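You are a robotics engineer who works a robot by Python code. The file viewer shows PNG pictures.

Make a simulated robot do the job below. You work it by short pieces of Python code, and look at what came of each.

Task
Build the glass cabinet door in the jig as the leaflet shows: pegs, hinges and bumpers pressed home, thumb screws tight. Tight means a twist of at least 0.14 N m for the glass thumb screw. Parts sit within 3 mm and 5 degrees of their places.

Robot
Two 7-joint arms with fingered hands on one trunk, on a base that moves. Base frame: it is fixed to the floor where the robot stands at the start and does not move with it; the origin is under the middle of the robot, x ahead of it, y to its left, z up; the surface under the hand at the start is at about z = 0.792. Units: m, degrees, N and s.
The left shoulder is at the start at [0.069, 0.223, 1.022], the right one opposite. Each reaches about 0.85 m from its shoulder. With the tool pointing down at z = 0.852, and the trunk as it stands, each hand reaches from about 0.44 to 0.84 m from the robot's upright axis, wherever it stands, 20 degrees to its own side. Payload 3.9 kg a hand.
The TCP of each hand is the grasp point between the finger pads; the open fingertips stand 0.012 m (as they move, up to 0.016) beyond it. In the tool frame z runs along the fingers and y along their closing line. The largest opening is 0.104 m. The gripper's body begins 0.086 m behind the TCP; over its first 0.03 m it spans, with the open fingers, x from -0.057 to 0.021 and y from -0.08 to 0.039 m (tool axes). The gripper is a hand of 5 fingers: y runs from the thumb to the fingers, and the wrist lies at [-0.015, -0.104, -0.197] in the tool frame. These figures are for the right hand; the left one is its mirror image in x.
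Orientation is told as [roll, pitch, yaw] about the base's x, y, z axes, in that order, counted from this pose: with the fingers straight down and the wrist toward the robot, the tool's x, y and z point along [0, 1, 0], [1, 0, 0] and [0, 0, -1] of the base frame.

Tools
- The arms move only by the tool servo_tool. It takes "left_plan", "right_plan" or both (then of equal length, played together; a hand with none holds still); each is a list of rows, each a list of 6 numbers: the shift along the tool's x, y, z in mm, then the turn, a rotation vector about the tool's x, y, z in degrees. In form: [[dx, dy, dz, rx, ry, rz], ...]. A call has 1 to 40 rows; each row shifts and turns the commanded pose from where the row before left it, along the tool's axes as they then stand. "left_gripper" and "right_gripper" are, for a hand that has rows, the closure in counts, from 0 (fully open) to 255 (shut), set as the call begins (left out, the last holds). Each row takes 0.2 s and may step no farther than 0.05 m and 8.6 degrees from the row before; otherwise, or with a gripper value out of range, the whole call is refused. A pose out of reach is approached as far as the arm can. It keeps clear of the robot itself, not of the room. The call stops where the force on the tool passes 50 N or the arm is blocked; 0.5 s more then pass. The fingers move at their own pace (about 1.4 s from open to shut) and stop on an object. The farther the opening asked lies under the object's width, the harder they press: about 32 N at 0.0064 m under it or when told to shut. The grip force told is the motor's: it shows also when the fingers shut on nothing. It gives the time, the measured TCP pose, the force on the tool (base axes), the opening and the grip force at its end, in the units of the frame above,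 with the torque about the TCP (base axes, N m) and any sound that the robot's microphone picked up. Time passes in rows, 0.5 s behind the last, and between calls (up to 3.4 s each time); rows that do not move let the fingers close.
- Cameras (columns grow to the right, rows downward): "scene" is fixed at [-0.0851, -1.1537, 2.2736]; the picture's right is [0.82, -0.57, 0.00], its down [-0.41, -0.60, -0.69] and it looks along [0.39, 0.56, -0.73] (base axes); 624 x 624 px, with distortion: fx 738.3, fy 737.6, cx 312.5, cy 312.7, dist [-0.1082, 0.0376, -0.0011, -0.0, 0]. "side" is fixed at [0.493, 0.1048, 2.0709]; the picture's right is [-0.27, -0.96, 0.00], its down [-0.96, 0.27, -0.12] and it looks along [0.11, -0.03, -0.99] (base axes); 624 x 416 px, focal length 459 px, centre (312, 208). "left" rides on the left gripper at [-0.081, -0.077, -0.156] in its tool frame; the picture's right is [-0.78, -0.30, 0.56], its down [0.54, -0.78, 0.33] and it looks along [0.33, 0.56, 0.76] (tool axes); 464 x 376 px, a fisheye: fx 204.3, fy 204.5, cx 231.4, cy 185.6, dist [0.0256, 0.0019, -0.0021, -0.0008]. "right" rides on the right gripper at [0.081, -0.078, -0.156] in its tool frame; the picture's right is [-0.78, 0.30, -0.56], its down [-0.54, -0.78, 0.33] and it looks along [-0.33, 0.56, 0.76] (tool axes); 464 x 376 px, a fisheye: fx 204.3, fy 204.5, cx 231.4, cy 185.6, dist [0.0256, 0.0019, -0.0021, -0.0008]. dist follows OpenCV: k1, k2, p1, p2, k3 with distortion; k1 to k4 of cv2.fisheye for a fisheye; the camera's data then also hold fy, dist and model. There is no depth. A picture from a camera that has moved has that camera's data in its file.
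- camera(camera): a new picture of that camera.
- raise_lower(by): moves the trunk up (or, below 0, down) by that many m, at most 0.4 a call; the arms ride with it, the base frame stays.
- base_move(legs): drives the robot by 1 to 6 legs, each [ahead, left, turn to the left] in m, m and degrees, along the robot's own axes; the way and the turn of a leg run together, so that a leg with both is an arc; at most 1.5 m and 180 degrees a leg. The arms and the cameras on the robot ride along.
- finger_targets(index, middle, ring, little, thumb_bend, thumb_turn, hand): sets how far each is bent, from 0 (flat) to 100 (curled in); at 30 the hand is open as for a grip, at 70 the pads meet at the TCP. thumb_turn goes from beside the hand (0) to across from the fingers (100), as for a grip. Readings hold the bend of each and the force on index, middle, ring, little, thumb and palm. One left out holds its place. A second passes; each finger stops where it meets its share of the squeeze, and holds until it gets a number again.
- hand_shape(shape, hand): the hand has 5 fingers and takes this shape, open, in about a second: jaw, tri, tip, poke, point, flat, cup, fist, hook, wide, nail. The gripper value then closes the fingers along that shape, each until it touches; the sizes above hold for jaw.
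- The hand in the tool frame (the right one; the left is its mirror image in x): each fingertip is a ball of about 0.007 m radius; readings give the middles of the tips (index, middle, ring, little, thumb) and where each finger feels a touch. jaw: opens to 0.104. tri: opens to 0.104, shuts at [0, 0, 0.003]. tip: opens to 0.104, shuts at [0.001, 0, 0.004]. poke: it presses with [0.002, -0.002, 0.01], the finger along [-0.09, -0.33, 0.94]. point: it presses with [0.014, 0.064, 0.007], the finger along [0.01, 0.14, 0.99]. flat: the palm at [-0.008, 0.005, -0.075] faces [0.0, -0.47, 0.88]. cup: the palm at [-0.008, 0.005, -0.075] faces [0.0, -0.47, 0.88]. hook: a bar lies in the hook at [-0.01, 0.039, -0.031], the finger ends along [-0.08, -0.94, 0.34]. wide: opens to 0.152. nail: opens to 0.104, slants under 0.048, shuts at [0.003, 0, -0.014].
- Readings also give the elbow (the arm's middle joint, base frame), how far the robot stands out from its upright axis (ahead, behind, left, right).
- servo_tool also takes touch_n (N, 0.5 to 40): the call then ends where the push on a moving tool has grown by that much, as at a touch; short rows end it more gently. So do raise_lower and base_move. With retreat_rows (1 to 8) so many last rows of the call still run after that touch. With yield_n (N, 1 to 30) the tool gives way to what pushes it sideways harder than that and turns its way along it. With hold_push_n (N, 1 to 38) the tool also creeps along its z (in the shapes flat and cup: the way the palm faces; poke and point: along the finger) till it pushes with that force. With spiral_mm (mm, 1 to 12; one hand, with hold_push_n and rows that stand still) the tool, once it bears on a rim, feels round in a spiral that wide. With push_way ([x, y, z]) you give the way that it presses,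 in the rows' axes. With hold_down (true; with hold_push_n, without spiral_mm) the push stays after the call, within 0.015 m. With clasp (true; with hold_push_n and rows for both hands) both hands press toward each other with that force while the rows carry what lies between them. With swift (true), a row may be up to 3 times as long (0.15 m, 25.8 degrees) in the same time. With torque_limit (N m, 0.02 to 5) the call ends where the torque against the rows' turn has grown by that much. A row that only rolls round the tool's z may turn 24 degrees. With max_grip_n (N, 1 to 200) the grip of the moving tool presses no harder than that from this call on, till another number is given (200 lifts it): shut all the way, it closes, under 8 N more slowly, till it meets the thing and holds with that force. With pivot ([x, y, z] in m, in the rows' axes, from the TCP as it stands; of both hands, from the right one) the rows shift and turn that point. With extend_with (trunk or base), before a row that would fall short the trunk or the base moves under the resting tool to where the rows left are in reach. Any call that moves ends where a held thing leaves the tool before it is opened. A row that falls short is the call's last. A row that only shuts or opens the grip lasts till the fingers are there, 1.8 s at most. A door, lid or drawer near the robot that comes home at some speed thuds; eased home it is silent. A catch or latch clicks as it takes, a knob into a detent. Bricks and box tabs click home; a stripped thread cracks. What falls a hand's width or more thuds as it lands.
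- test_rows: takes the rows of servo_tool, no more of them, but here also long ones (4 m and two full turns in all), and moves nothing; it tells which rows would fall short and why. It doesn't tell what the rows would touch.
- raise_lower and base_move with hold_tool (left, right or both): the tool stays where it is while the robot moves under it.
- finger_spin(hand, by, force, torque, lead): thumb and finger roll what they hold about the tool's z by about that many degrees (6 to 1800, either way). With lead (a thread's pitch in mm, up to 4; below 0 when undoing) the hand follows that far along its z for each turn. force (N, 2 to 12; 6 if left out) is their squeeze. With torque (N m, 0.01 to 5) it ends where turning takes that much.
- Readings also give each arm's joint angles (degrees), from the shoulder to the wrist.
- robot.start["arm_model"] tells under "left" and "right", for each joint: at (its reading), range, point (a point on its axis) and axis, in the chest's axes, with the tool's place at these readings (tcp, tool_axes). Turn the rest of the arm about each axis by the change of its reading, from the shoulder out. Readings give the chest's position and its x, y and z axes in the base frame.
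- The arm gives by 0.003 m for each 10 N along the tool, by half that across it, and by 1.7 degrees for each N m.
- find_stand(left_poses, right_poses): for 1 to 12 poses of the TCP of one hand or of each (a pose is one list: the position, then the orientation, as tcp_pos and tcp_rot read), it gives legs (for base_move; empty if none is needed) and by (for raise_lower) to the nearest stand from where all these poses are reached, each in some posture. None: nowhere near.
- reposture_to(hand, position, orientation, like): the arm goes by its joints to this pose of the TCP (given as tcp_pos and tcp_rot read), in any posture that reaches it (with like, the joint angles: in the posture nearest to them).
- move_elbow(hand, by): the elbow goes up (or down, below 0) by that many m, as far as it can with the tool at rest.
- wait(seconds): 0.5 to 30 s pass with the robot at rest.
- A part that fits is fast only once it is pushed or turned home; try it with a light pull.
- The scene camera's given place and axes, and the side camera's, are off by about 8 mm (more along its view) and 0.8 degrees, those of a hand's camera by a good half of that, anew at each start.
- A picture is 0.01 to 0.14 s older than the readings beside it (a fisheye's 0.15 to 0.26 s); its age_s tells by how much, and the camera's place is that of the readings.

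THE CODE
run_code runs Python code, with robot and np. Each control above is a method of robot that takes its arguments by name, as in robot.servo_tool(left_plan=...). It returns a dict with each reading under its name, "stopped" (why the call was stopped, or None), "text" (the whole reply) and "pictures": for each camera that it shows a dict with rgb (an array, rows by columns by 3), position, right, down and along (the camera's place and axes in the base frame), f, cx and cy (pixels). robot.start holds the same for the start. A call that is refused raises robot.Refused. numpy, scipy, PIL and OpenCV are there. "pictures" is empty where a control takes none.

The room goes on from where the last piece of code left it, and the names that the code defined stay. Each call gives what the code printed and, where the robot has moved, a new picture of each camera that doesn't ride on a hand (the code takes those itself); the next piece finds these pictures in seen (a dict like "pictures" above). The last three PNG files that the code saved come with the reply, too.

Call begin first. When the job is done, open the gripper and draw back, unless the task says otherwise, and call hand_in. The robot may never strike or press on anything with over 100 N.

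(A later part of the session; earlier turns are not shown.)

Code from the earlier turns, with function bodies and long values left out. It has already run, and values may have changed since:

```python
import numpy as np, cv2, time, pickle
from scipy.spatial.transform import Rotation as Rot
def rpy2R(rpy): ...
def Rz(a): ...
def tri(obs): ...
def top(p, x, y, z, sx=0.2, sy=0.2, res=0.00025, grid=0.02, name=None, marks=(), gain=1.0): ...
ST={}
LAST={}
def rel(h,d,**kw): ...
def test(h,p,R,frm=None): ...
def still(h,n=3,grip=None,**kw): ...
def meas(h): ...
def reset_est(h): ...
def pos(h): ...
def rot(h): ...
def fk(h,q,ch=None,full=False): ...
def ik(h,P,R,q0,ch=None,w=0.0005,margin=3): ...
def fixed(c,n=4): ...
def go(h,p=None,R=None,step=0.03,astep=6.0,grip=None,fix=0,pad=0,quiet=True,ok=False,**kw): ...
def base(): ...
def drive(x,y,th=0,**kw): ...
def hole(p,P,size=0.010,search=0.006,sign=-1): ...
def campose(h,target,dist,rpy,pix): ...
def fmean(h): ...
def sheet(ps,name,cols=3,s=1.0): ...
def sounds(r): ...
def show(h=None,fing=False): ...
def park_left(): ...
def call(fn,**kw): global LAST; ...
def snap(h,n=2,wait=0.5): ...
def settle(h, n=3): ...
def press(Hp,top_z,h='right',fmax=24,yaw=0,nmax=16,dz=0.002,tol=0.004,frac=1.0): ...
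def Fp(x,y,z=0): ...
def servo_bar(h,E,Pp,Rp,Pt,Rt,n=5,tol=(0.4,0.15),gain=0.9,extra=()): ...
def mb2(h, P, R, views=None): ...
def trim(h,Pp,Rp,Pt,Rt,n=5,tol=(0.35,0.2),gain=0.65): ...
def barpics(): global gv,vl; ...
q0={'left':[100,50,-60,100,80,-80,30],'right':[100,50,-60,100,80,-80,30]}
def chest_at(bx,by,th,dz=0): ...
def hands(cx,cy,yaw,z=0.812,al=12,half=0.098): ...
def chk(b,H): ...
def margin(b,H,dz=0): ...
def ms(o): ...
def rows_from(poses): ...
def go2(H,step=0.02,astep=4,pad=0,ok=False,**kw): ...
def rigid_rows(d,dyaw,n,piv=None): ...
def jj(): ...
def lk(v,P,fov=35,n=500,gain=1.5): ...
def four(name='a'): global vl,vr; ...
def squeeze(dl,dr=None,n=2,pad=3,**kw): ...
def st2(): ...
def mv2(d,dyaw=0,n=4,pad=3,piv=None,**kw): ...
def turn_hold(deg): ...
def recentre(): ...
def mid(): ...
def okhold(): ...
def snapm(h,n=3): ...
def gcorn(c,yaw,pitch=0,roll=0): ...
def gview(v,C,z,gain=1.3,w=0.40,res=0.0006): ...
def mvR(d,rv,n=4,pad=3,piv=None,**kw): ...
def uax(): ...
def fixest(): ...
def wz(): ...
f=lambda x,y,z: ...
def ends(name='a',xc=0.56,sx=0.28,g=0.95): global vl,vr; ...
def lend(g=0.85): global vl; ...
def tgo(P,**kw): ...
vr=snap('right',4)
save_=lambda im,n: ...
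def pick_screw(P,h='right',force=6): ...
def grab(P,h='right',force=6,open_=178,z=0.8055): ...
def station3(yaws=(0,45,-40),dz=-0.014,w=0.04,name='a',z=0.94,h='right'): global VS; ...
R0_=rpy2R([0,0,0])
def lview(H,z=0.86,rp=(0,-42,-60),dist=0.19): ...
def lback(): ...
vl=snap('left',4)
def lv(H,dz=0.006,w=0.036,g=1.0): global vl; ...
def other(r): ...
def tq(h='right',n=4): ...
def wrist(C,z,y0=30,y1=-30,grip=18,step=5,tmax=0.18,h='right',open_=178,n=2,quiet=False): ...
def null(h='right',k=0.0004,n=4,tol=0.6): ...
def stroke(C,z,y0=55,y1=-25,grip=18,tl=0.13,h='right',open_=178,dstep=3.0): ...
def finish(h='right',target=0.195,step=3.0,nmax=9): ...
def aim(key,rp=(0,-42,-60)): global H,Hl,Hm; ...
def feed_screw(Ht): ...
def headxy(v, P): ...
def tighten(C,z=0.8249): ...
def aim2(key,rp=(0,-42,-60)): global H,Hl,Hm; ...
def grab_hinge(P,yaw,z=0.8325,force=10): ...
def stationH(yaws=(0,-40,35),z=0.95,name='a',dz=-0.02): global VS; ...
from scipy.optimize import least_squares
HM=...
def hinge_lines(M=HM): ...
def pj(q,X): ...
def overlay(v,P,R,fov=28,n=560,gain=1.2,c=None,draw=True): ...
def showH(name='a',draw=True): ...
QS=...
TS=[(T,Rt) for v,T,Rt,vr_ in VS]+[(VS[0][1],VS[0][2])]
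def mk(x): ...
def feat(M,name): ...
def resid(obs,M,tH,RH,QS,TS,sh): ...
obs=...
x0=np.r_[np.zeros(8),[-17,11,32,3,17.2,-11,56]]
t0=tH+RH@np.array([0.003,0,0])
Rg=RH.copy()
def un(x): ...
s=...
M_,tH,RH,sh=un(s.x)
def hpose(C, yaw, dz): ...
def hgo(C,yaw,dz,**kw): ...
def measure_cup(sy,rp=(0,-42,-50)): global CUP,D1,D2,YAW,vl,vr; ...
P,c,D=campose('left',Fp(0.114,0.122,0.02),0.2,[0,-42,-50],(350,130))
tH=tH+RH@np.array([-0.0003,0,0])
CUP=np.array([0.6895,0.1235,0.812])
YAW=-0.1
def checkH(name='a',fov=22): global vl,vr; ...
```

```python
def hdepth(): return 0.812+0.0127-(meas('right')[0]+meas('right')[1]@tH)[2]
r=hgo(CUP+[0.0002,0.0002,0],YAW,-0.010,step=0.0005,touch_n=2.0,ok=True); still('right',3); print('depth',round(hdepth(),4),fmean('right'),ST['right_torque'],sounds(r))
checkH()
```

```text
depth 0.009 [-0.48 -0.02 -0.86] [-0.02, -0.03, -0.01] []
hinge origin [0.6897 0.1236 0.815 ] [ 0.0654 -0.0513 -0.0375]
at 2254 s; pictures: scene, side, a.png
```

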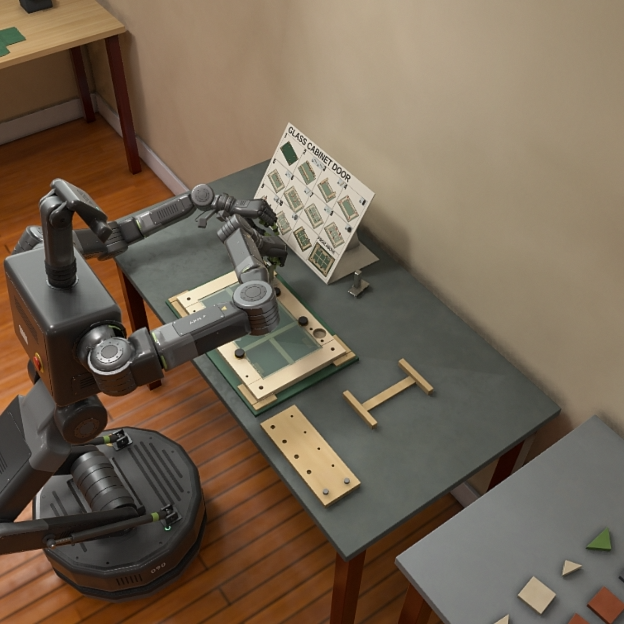

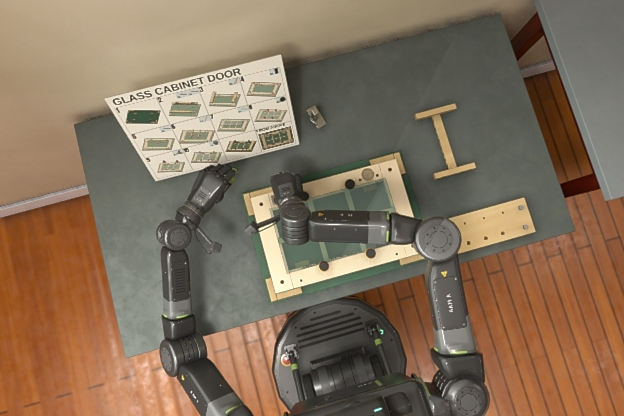

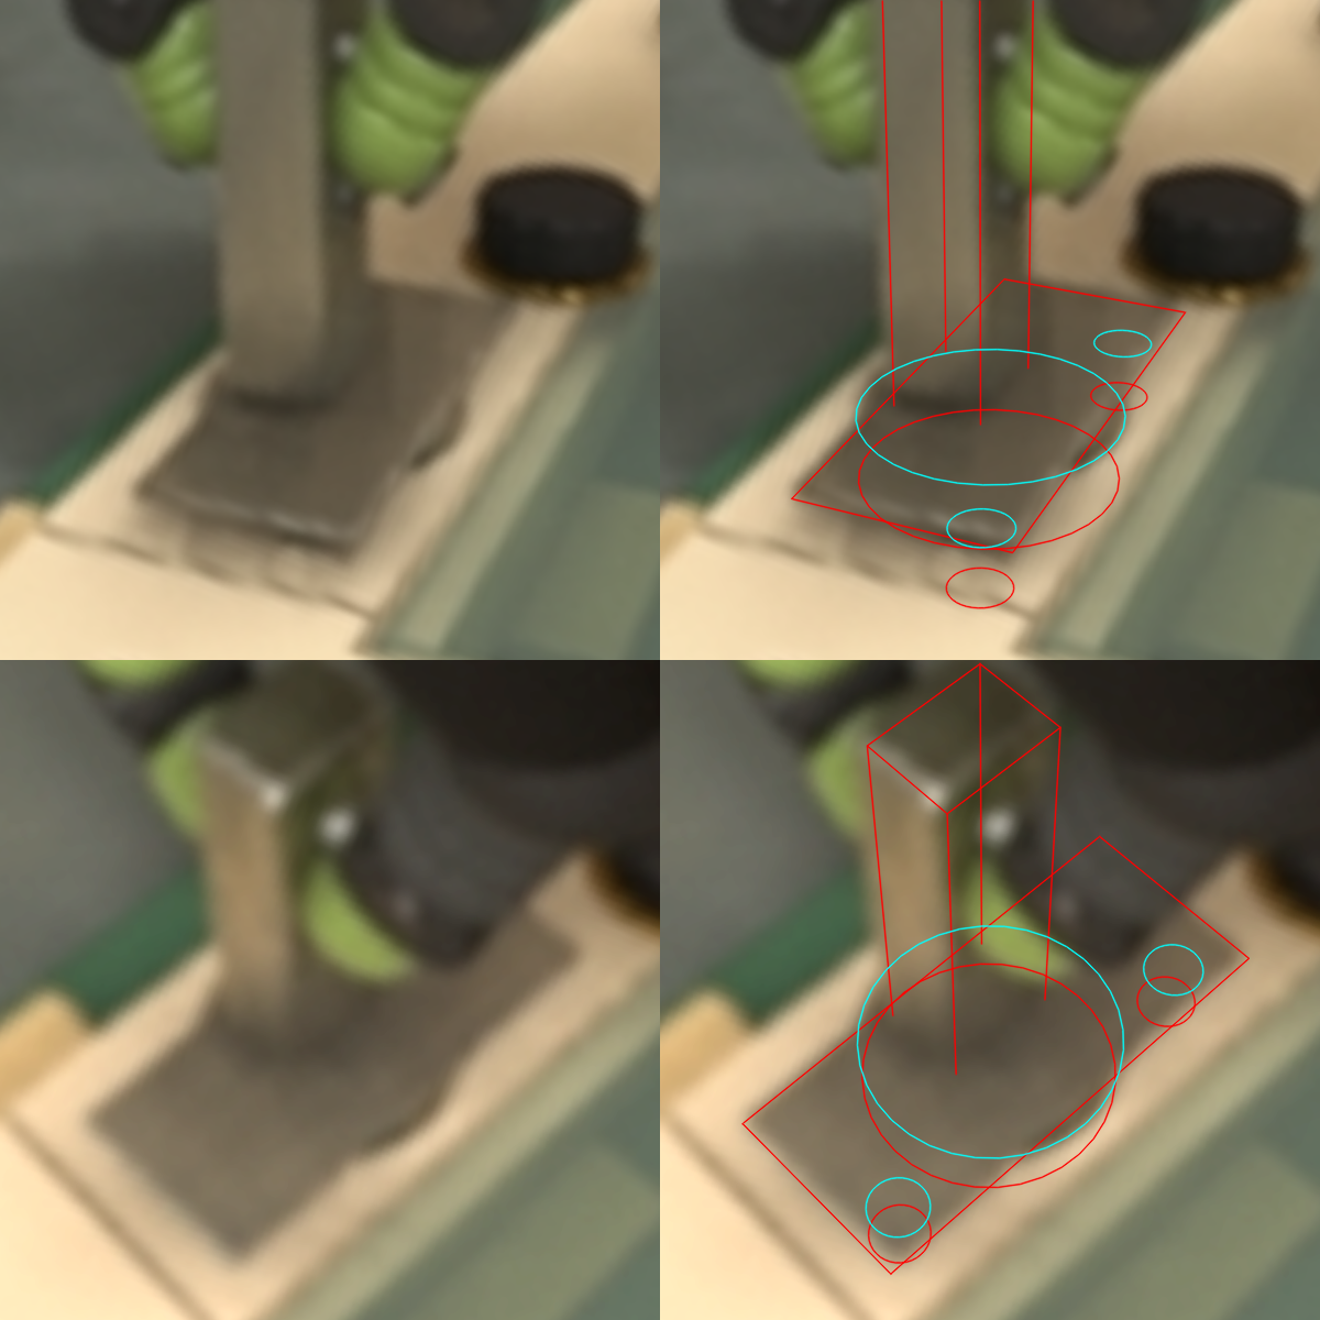

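```python
r=hgo(CUP+[0.0002,0.0002,0],YAW,-0.0145,step=0.0004,touch_n=3.0,ok=True); still('right',3); print('depth',round(hdepth(),4),fmean('right'),ST['right_torque'],sounds(r))
imA=lv(CUP+[-0.003,0.0,0],dz=0.005,w=0.07)
still('right',4,grip=180); print(sounds(LAST)); reset_est('right')
rel('right',[0,0,0.06],step=0.008,touch_n=3)
imB=lv(CUP+[-0.003,0.0,0],dz=0.005,w=0.07)
vr=snap('right',3); PT=CUP+[0.0037,0,0.057]
sheet([imA,imB,top(vr,PT[0],PT[1],0.8695,0.04,0.04,res=0.0001,grid=0.005,gain=1.4)],'a',3,1.3)
```

```text
right p=[0.6963, 0.122, 0.8521] r=[0.5, -1.8, -0.7] F=[-0.1, 0.0, 1.3] T=[0.01, -0.02, 0.01] w=0.0089 g=9.8
   STOPPED: stopped in row 12 (right hand): the force on the tool changed by as much as was asked; the commanded pose now 
depth 0.0119 [0.37 0.3  1.03] [-0.04, -0.03, 0.0] []
[]
at 2263 s; pictures: scene, side, a.png
```

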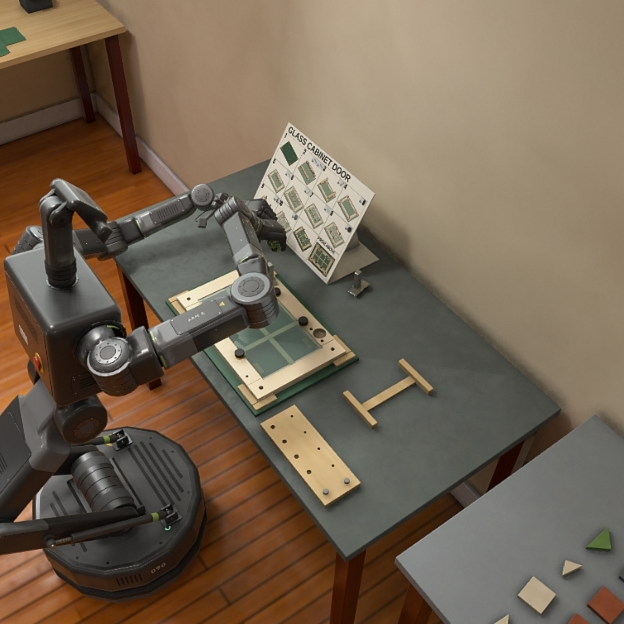

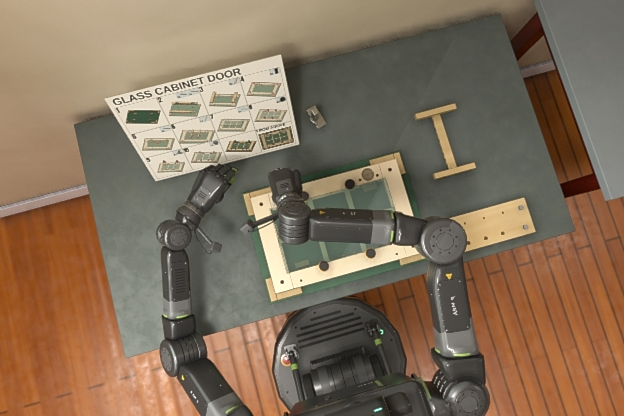

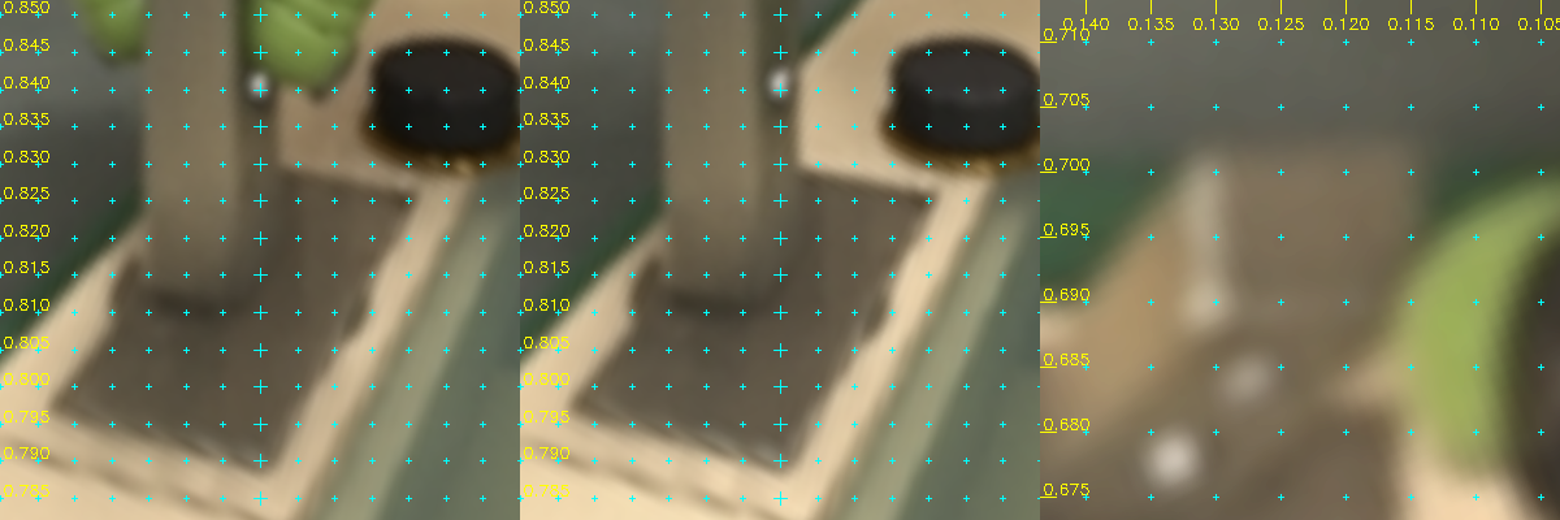

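```python
heard=press([0.6922,0.1235],0.8695,'right',fmax=24); print(heard)
imC=lv(CUP+[-0.003,0.0,0],dz=0.005,w=0.07); sheet([imB,imC],'a',2,1.6)
```

```text
tip over [0.6908 0.1227 0.8828] [0.0021 0.0009 0.002 ]
first touch, top z 0.8681 [-0.2  0.2  1. ] True
[(4.2, 0.8751), 'snap', (7.2, 0.875), (10.0, 0.8768), (13.5, 0.8767), (16.5, 0.8757), (18.7, 0.8769), (21.9, 0.8768), (23.8, 0.8766), (27.6, 0.8746)] [0.6895 0.1219 0.8746] [[0.0004, 0.0033, 0.0096], None, None, None, None]
[('heard', 'snap')]
at 2288 s; pictures: scene, side, a.png
```

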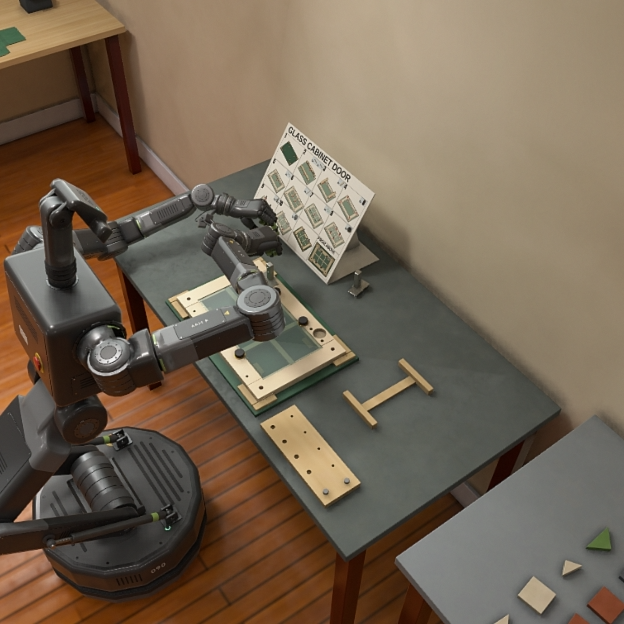

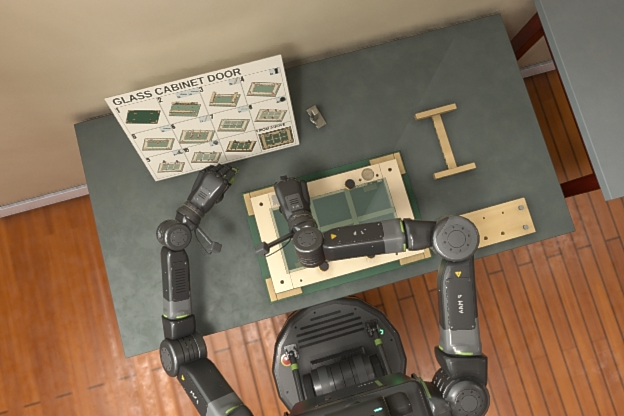

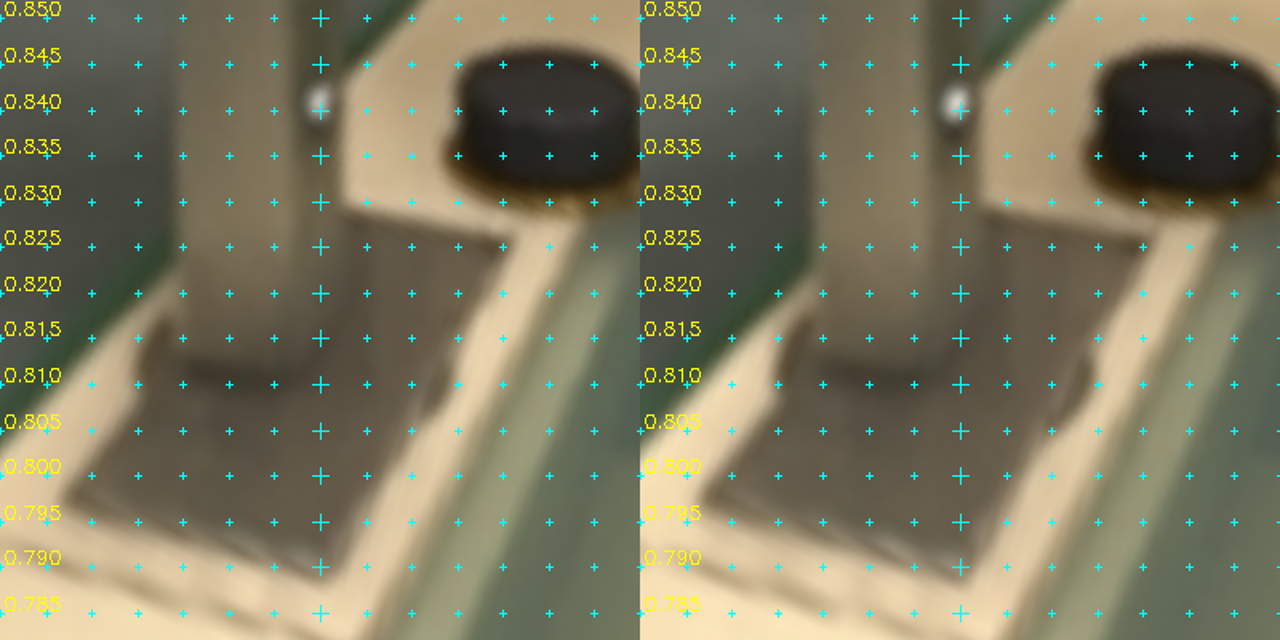

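```python
lback(); go('left',[0.58,0.30,1.0],[0,-10,0]); go('right',[0.60,-0.08,0.97],[0,0,0])
call('hand_shape',shape='tip',hand='right')
drive(0.20,-0.12)
HP2=np.array([0.89,-0.028,0.80]); VH=[]
for rp,off in (([0,0,30],[0.075,-0.075,0.11]),([0,-10,60],[0.0,-0.06,0.10])):
    print(test('right',HP2+off,rp))
go('right',HP2+[0.0,-0.09,0.15],[0,-10,45],grip=215); go('right',HP2+[0.03,-0.07,0.10],[0,-10,45],step=0.015); settle('right',2); VH.append(snap('right',4)); jj()
sheet([top(VH[0],0.89,-0.028,0.795,0.10,0.10,res=0.00015,grid=0.01,gain=1.5),lk(VH[0],HP2+[0,0,0.01],25,667,1.5)],'a',2,1.0); print(VH[0]['position'])
```

```text
base [ 0.2001 -0.1162  0.6   ] [0.2153, -0.1162, 1.068] None
right hand would fall short: row 8 (row 8: the arm is stretched; short by 0.02 m and 2.0 degrees; the last pose is in reach with the trunk moved by -0.1 m; with extend_with the robot looks for a place from which the rows are in reach)
right fingertips at the last pose, as now bent (base frame): [[1.011, -0.076, 0.906], [0.966, -0.113, 0.957], [0.971, -0.128, 0.965], [0.975, -0.138, 0.972], [0.913, -0.133, 0.908]]
every row is in reach
right fingertips at the last pose, as now bent (base frame): [[0.916, -0.041, 0.906], [0.891, -0.103, 0.946], [0.903, -0.114, 0.953], [0.911, -0.123, 0.96], [0.86, -0.139, 0.888]]
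left [79.0, 46.2, -40.0, 126.2, 52.4, -105.6, 54.5] el [0.4739, 0.3374, 0.997]
right [97.8, 10.4, -83.1, 47.8, 91.6, -47.8, -9.7] el [0.5807, -0.3751, 1.0565]
chest [0.2152, -0.1158, 1.0667] base [ 0.2001 -0.1163  0.6   ]
[ 0.7927 -0.1188  1.0372]
at 2304 s; pictures: scene, side, a.png
```

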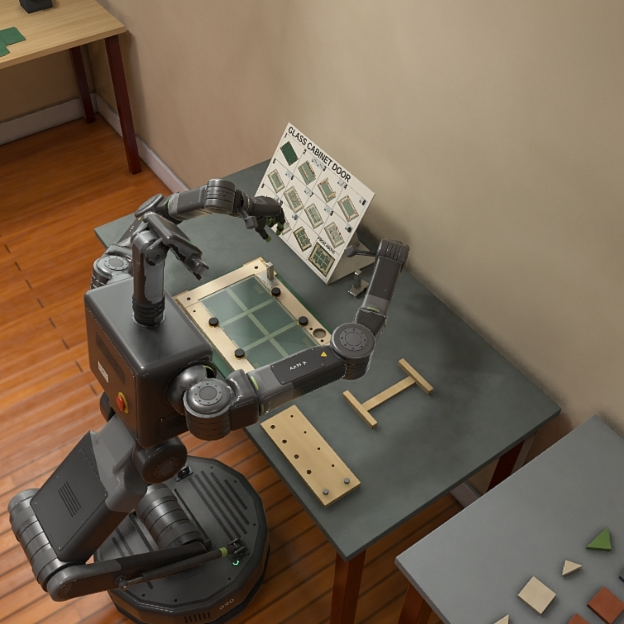

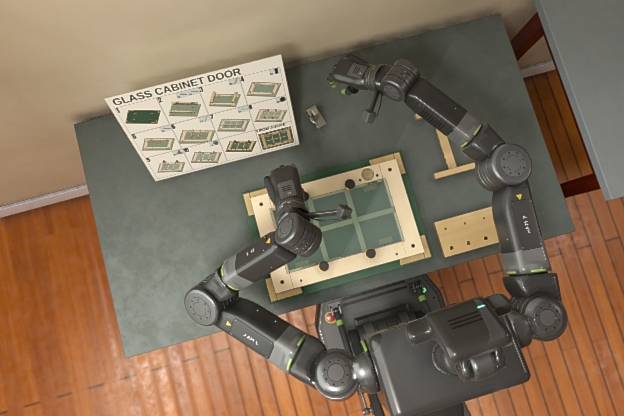

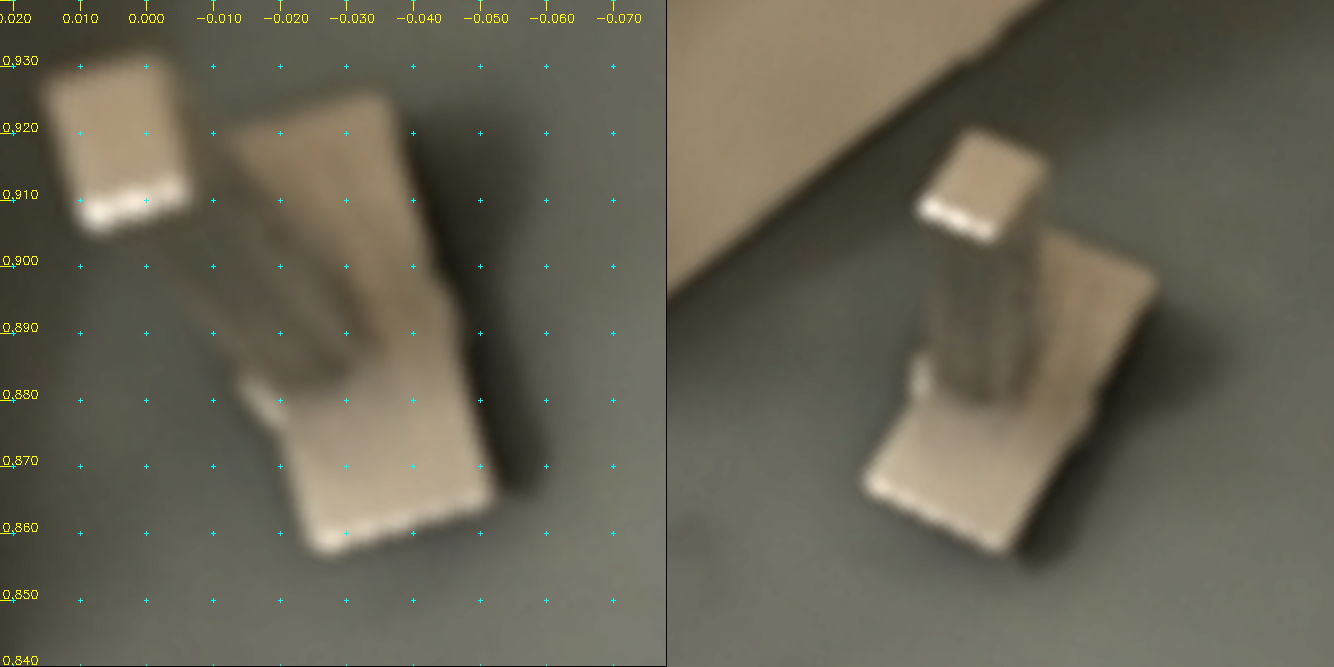

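```python
vc=fixed('scene'); vs=fixed('side')
print('leaflet corners',tri([(vs,(598/2,289/2)),(vc,(655/2,568/2))]),tri([(vs,(563/2,109/2)),(vc,(750/2,387/2))]))
PH=np.array([0.8899,-0.0237]); yh=105
for b in [(0.19,-0.02,30),(0.19,-0.08,30),(0.17,-0.10,40),(0.2,0.05,20)]:
    for z in (0.8325,0.92):
        ch=chest_at(*b,0.04); ch=(ch[0]-Rz(b[2])@np.array([0.017,0,0]),ch[1]); q,e,ea=ik('right',np.r_[PH,z],rpy2R([0,0,yh]),q0['right'],ch=ch,margin=8); print(b,z,q.round(),round(e,4),round(ea,1),fk('right',q,ch,True)[2][3])
save_(lk(VH[0],[0.92,0.04,0.87],70,800,1.5),'a')
```

```text
leaflet corners (array([0.8299, 0.0379, 0.7837]), [array([ 0.2, -0.8]), array([-0.8,  0.2])]) (array([0.9779, 0.0349, 1.0457]), [array([0.1, 0.1]), array([ 0.1, -0.1])])
(0.19, -0.02, 30) 0.8325 [ 83.  44. -51.  50.  99. -89. -73.] 0.0 0.0 [ 0.6623 -0.2541  0.989 ]
(0.19, -0.02, 30) 0.92 [ 92.  43. -51.  49.  98. -97. -68.] 0.0 0.0 [ 0.6702 -0.2466  1.0292]
(0.19, -0.08, 30) 0.8325 [ 85.  36. -53.  45.  96. -87. -70.] 0.0 0.0 [ 0.6694 -0.2685  0.9926]
(0.19, -0.08, 30) 0.92 [ 95.  35. -53.  44.  96. -94. -66.] 0.0 0.0 [ 0.6758 -0.2615  1.0354]
(0.17, -0.1, 40) 0.8325 [ 82.  48. -50.  50.  99. -86. -69.] 0.0 0.0 [ 0.6742 -0.2764  0.9917]
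(0.17, -0.1, 40) 0.92 [ 92.  48. -51.  49.  98. -94. -64.] 0.0 0.0 [ 0.6809 -0.268   1.0311]
(0.2, 0.05, 20) 0.8325 [ 87.  34. -53.  40.  97. -93. -81.] 0.0 0.0 [ 0.643  -0.208   0.9976]
(0.2, 0.05, 20) 0.92 [  96.   33.  -52.   39.   97. -100.  -76.] 0.0 0.0 [ 0.6495 -0.2021  1.0412]
at 2304 s; pictures: a.png
```

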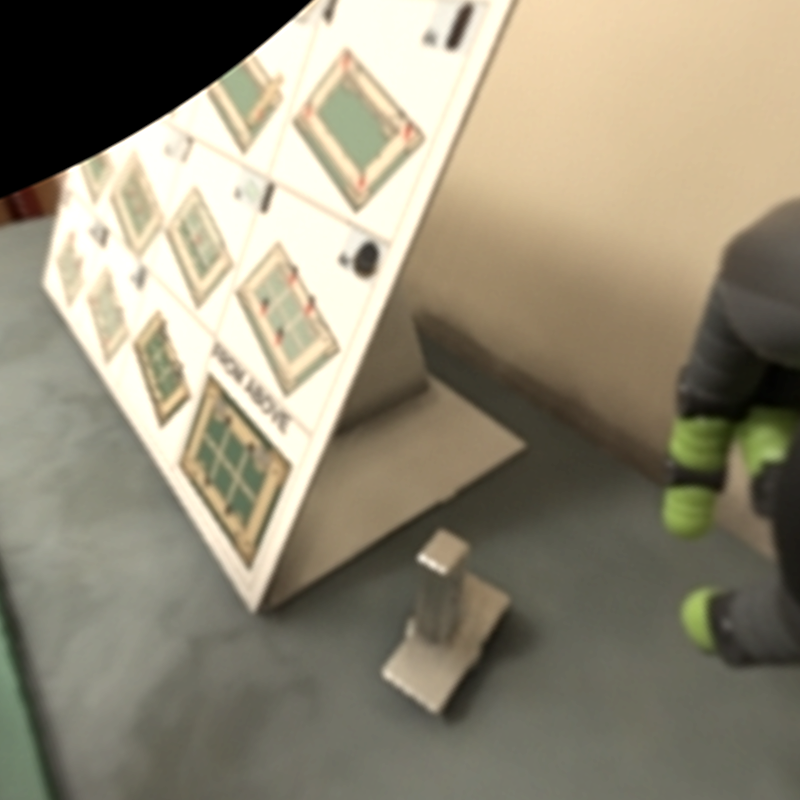

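```python
b=base()
go('right',[0.78,-0.22,0.98],[0,0,45]); go('left',[b[0]+0.46,b[1]+0.30,1.02],[0,-10,0])
drive(0.19,-0.05)
r=call('base_move',legs=[[0,0,30-float(base()[2])]]); print(r['stopped'],base()); show()
go('right',[0.86,-0.09,0.95],[0,0,104],grip=192); go('right',[PH[0],PH[1]-0.02,0.89],[0,0,104],step=0.012,touch_n=3)
go('right',[PH[0],PH[1],0.88],[0,0,104],step=0.003,touch_n=2); settle('right',2); jj()
v=snap('right',4); vs=fixed('side')
sheet([top(v,PH[0],PH[1],0.795,0.09,0.09,res=0.00015,grid=0.01,gain=1.6),top(v,PH[0],PH[1],0.8495,0.06,0.06,res=0.0001,grid=0.005,gain=1.6),top(vs,0.9,-0.01,0.93,0.2,0.2,res=0.000333,grid=0.02)],'a',3,0.9); print(v['position'])
```

```text
base [ 0.1863 -0.0493  0.9   ] [0.2028, -0.0476, 1.0667] None
None [ 0.1862 -0.0489 29.9   ]
left p=[0.4436, 0.4419, 1.0195] r=[0.0, -10.0, 29.5] F=[-0.6, -0.2, -0.2] T=[-0.01, 0.0, 0.0] w=0.0151 g=0.0
right p=[0.7454, 0.1441, 0.9795] r=[-0.2, -0.2, 74.0] F=[-0.3, 0.1, -0.4] T=[0.02, 0.01, 0.0] w=0.016 g=0.1
left [75.6, 66.1, -31.7, 126.8, 66.1, -95.3, 45.8] el [0.0967, 0.4921, 1.0196]
right [95.5, 43.6, -77.2, 48.8, 115.5, -83.0, -69.8] el [0.6697, -0.2759, 1.0506]
chest [0.2019, -0.0416, 1.0659] base [ 0.1862 -0.0489 29.9   ]
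[ 0.8352 -0.1193  1.0351]
at 2322 s; pictures: scene, side, a.png
```

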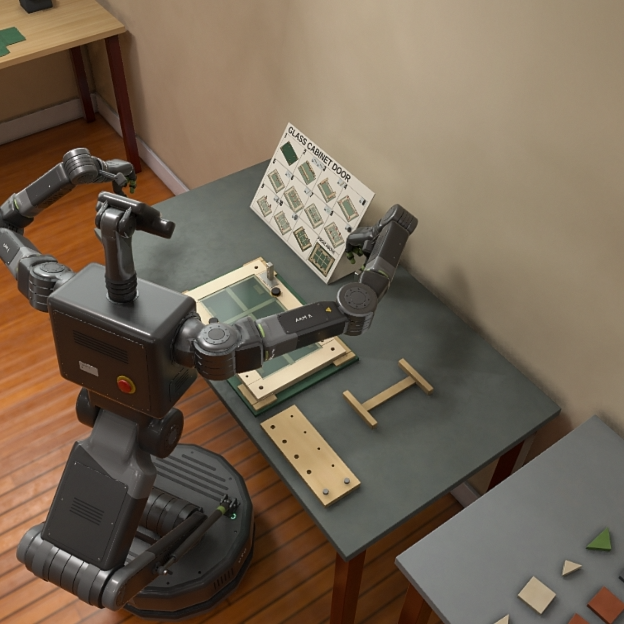

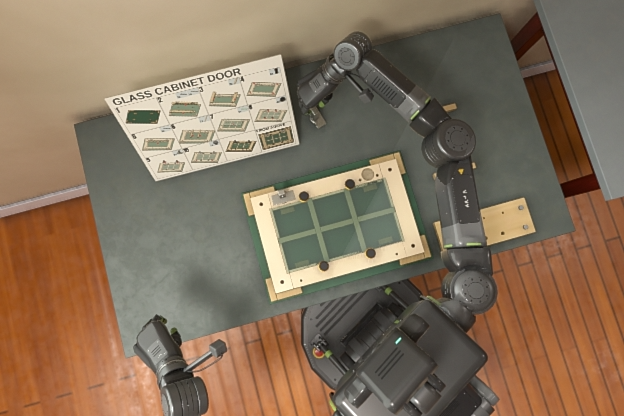

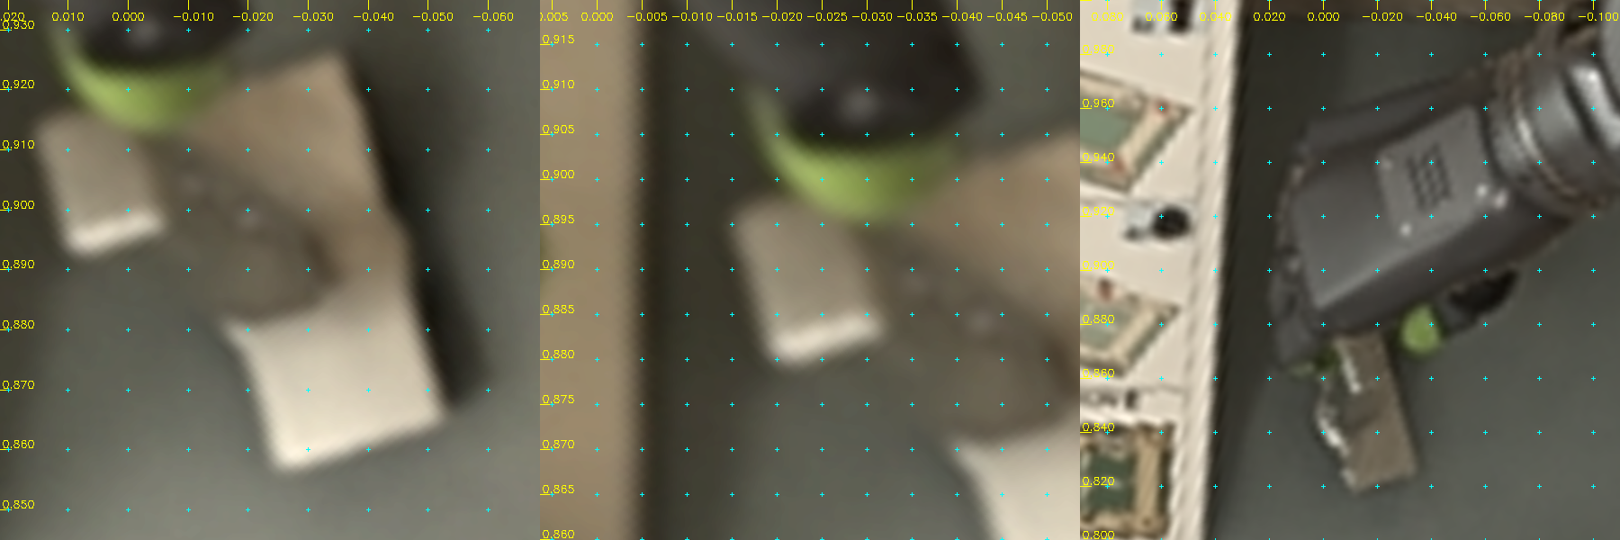

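```python
grab_hinge([0.8902,-0.0237],105)
go('right',[0.86,-0.12,0.92],[0,0,100],step=0.012,touch_n=3)
b=base(); tgt=np.r_[b[:2]+Rz(b[2])[:2,:2]@np.array([0.55,-0.22]),0.96]; print(tgt)
go('right',tgt,[0,0,b[2]+10],step=0.012,astep=4)
r=call('base_move',legs=[[0,0,-float(base()[2])]],touch_n=15); print(r['stopped'],base()); show()
drive(0.09,-0.12)
stationH()
```

```text
w 0.01 10.1 [-0.09 -0.26 -0.06] [0.0006, 0.0118, 0.0035] [-0.0003, -0.0106, 0.0024] [[0.0006, 0.0081, 0.0035], None, None, None, [-0.0002, -0.006, 0.0031]]
w 0.0101 9.7 [-0.12 -0.51 -0.32] [[0.0007, 0.0085, 0.0038], None, None, None, [0.0, -0.0058, 0.0038]]
w 0.0101 9.7 [ 0.23  0.12 -1.11] [[0.0012, 0.0086, 0.0046], None, None, None, [0.0001, -0.0062, 0.003]]
w 0.0101 9.8 [-0.25 -0.08 -0.59] [[0.0008, 0.0078, 0.0044], None, None, None, [0.0005, -0.0064, 0.0027]]
[0.7727 0.0346 0.96  ]
None [ 0.1899 -0.049   0.5   ]
left p=[0.6523, 0.2516, 1.0204] r=[-0.1, -10.0, 0.0] F=[0.2, -0.4, 0.3] T=[0.01, -0.01, 0.0] w=0.0151 g=0.0
right p=[0.7374, -0.2638, 0.9619] r=[0.3, 0.4, 10.6] F=[0.5, 0.0, -1.3] T=[-0.01, 0.01, 0.02] w=0.0101 g=10.2
base [ 0.091  -0.1187  0.3   ] [0.1039, -0.1187, 1.0679] None
[0.3804, 0.2087, 0.8686] [0.609  0.0138 0.9295]
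at 2369 s; pictures: scene, side, a.png
```

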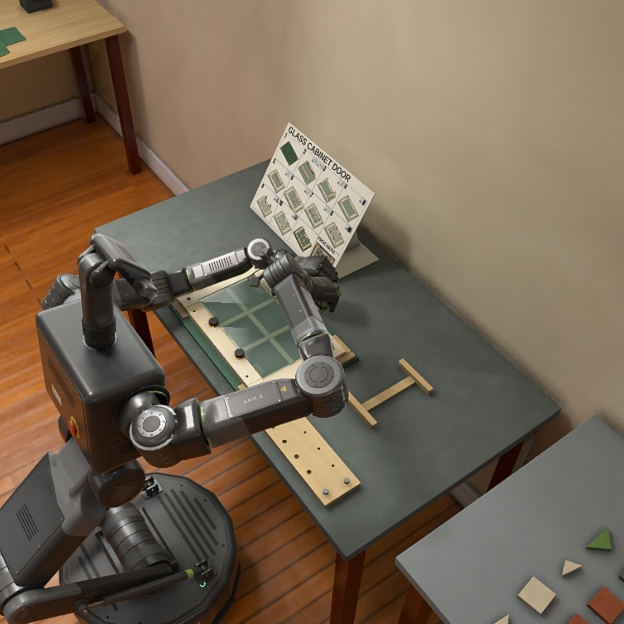

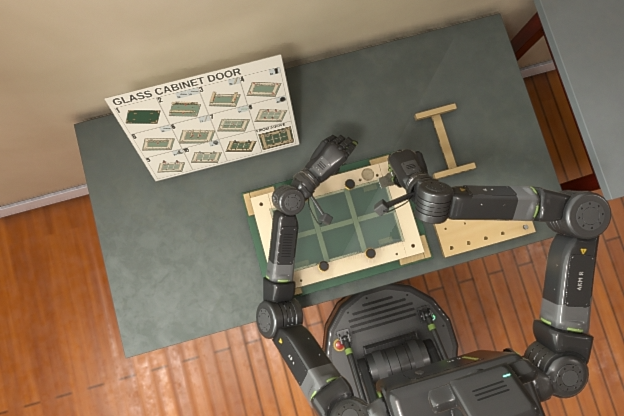

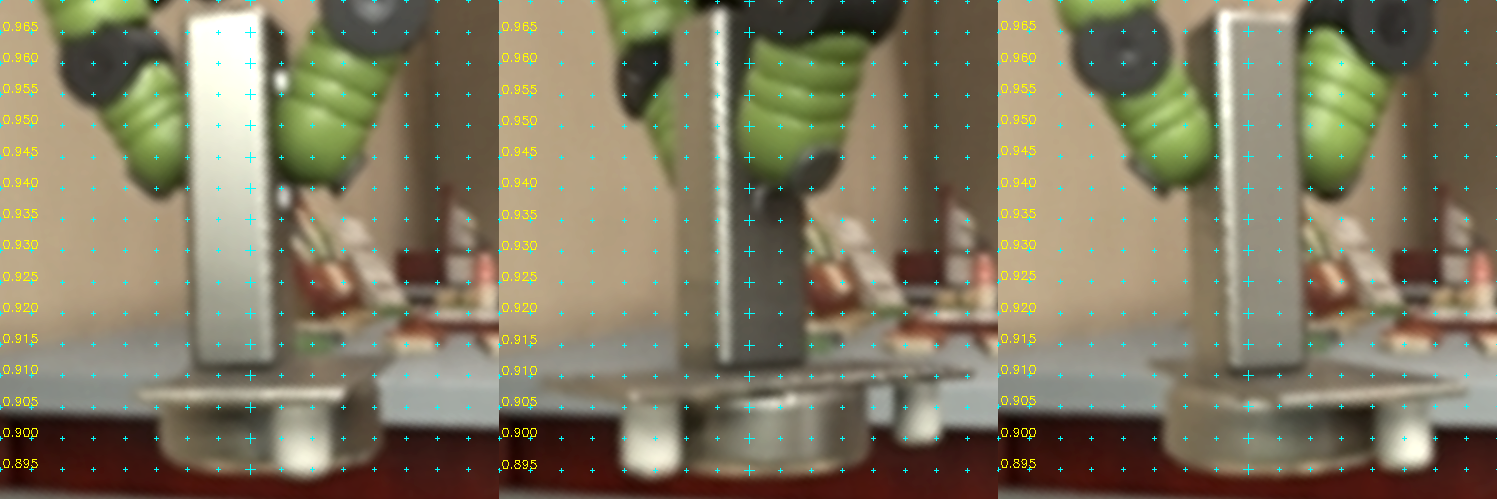

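```python
show('left')
tH=tH+R0_.T@np.array([0.0032,0,0]); t_prev=tH.copy(); R_prev=RH.copy()
showH('a')
QS=[overlay(v,T+Rt@tH,Rt@RH)[1] for v,T,Rt,vr_ in VS]+[overlay(VS[0][3],VS[0][1]+VS[0][2]@tH,VS[0][2]@RH,fov=22,gain=1.6)[1]]
TS=[(T,Rt) for v,T,Rt,vr_ in VS]+[(VS[0][1],VS[0][2])]
showH('b',draw=False)
```

```text
left p=[0.7574, -0.0852, 0.8884] r=[0.2, -50.2, -60.2] F=[-0.2, 0.3, -0.2] T=[-0.02, -0.01, 0.04] w=0.0151 g=0.1
at 2369 s; pictures: a.png, b.png
```

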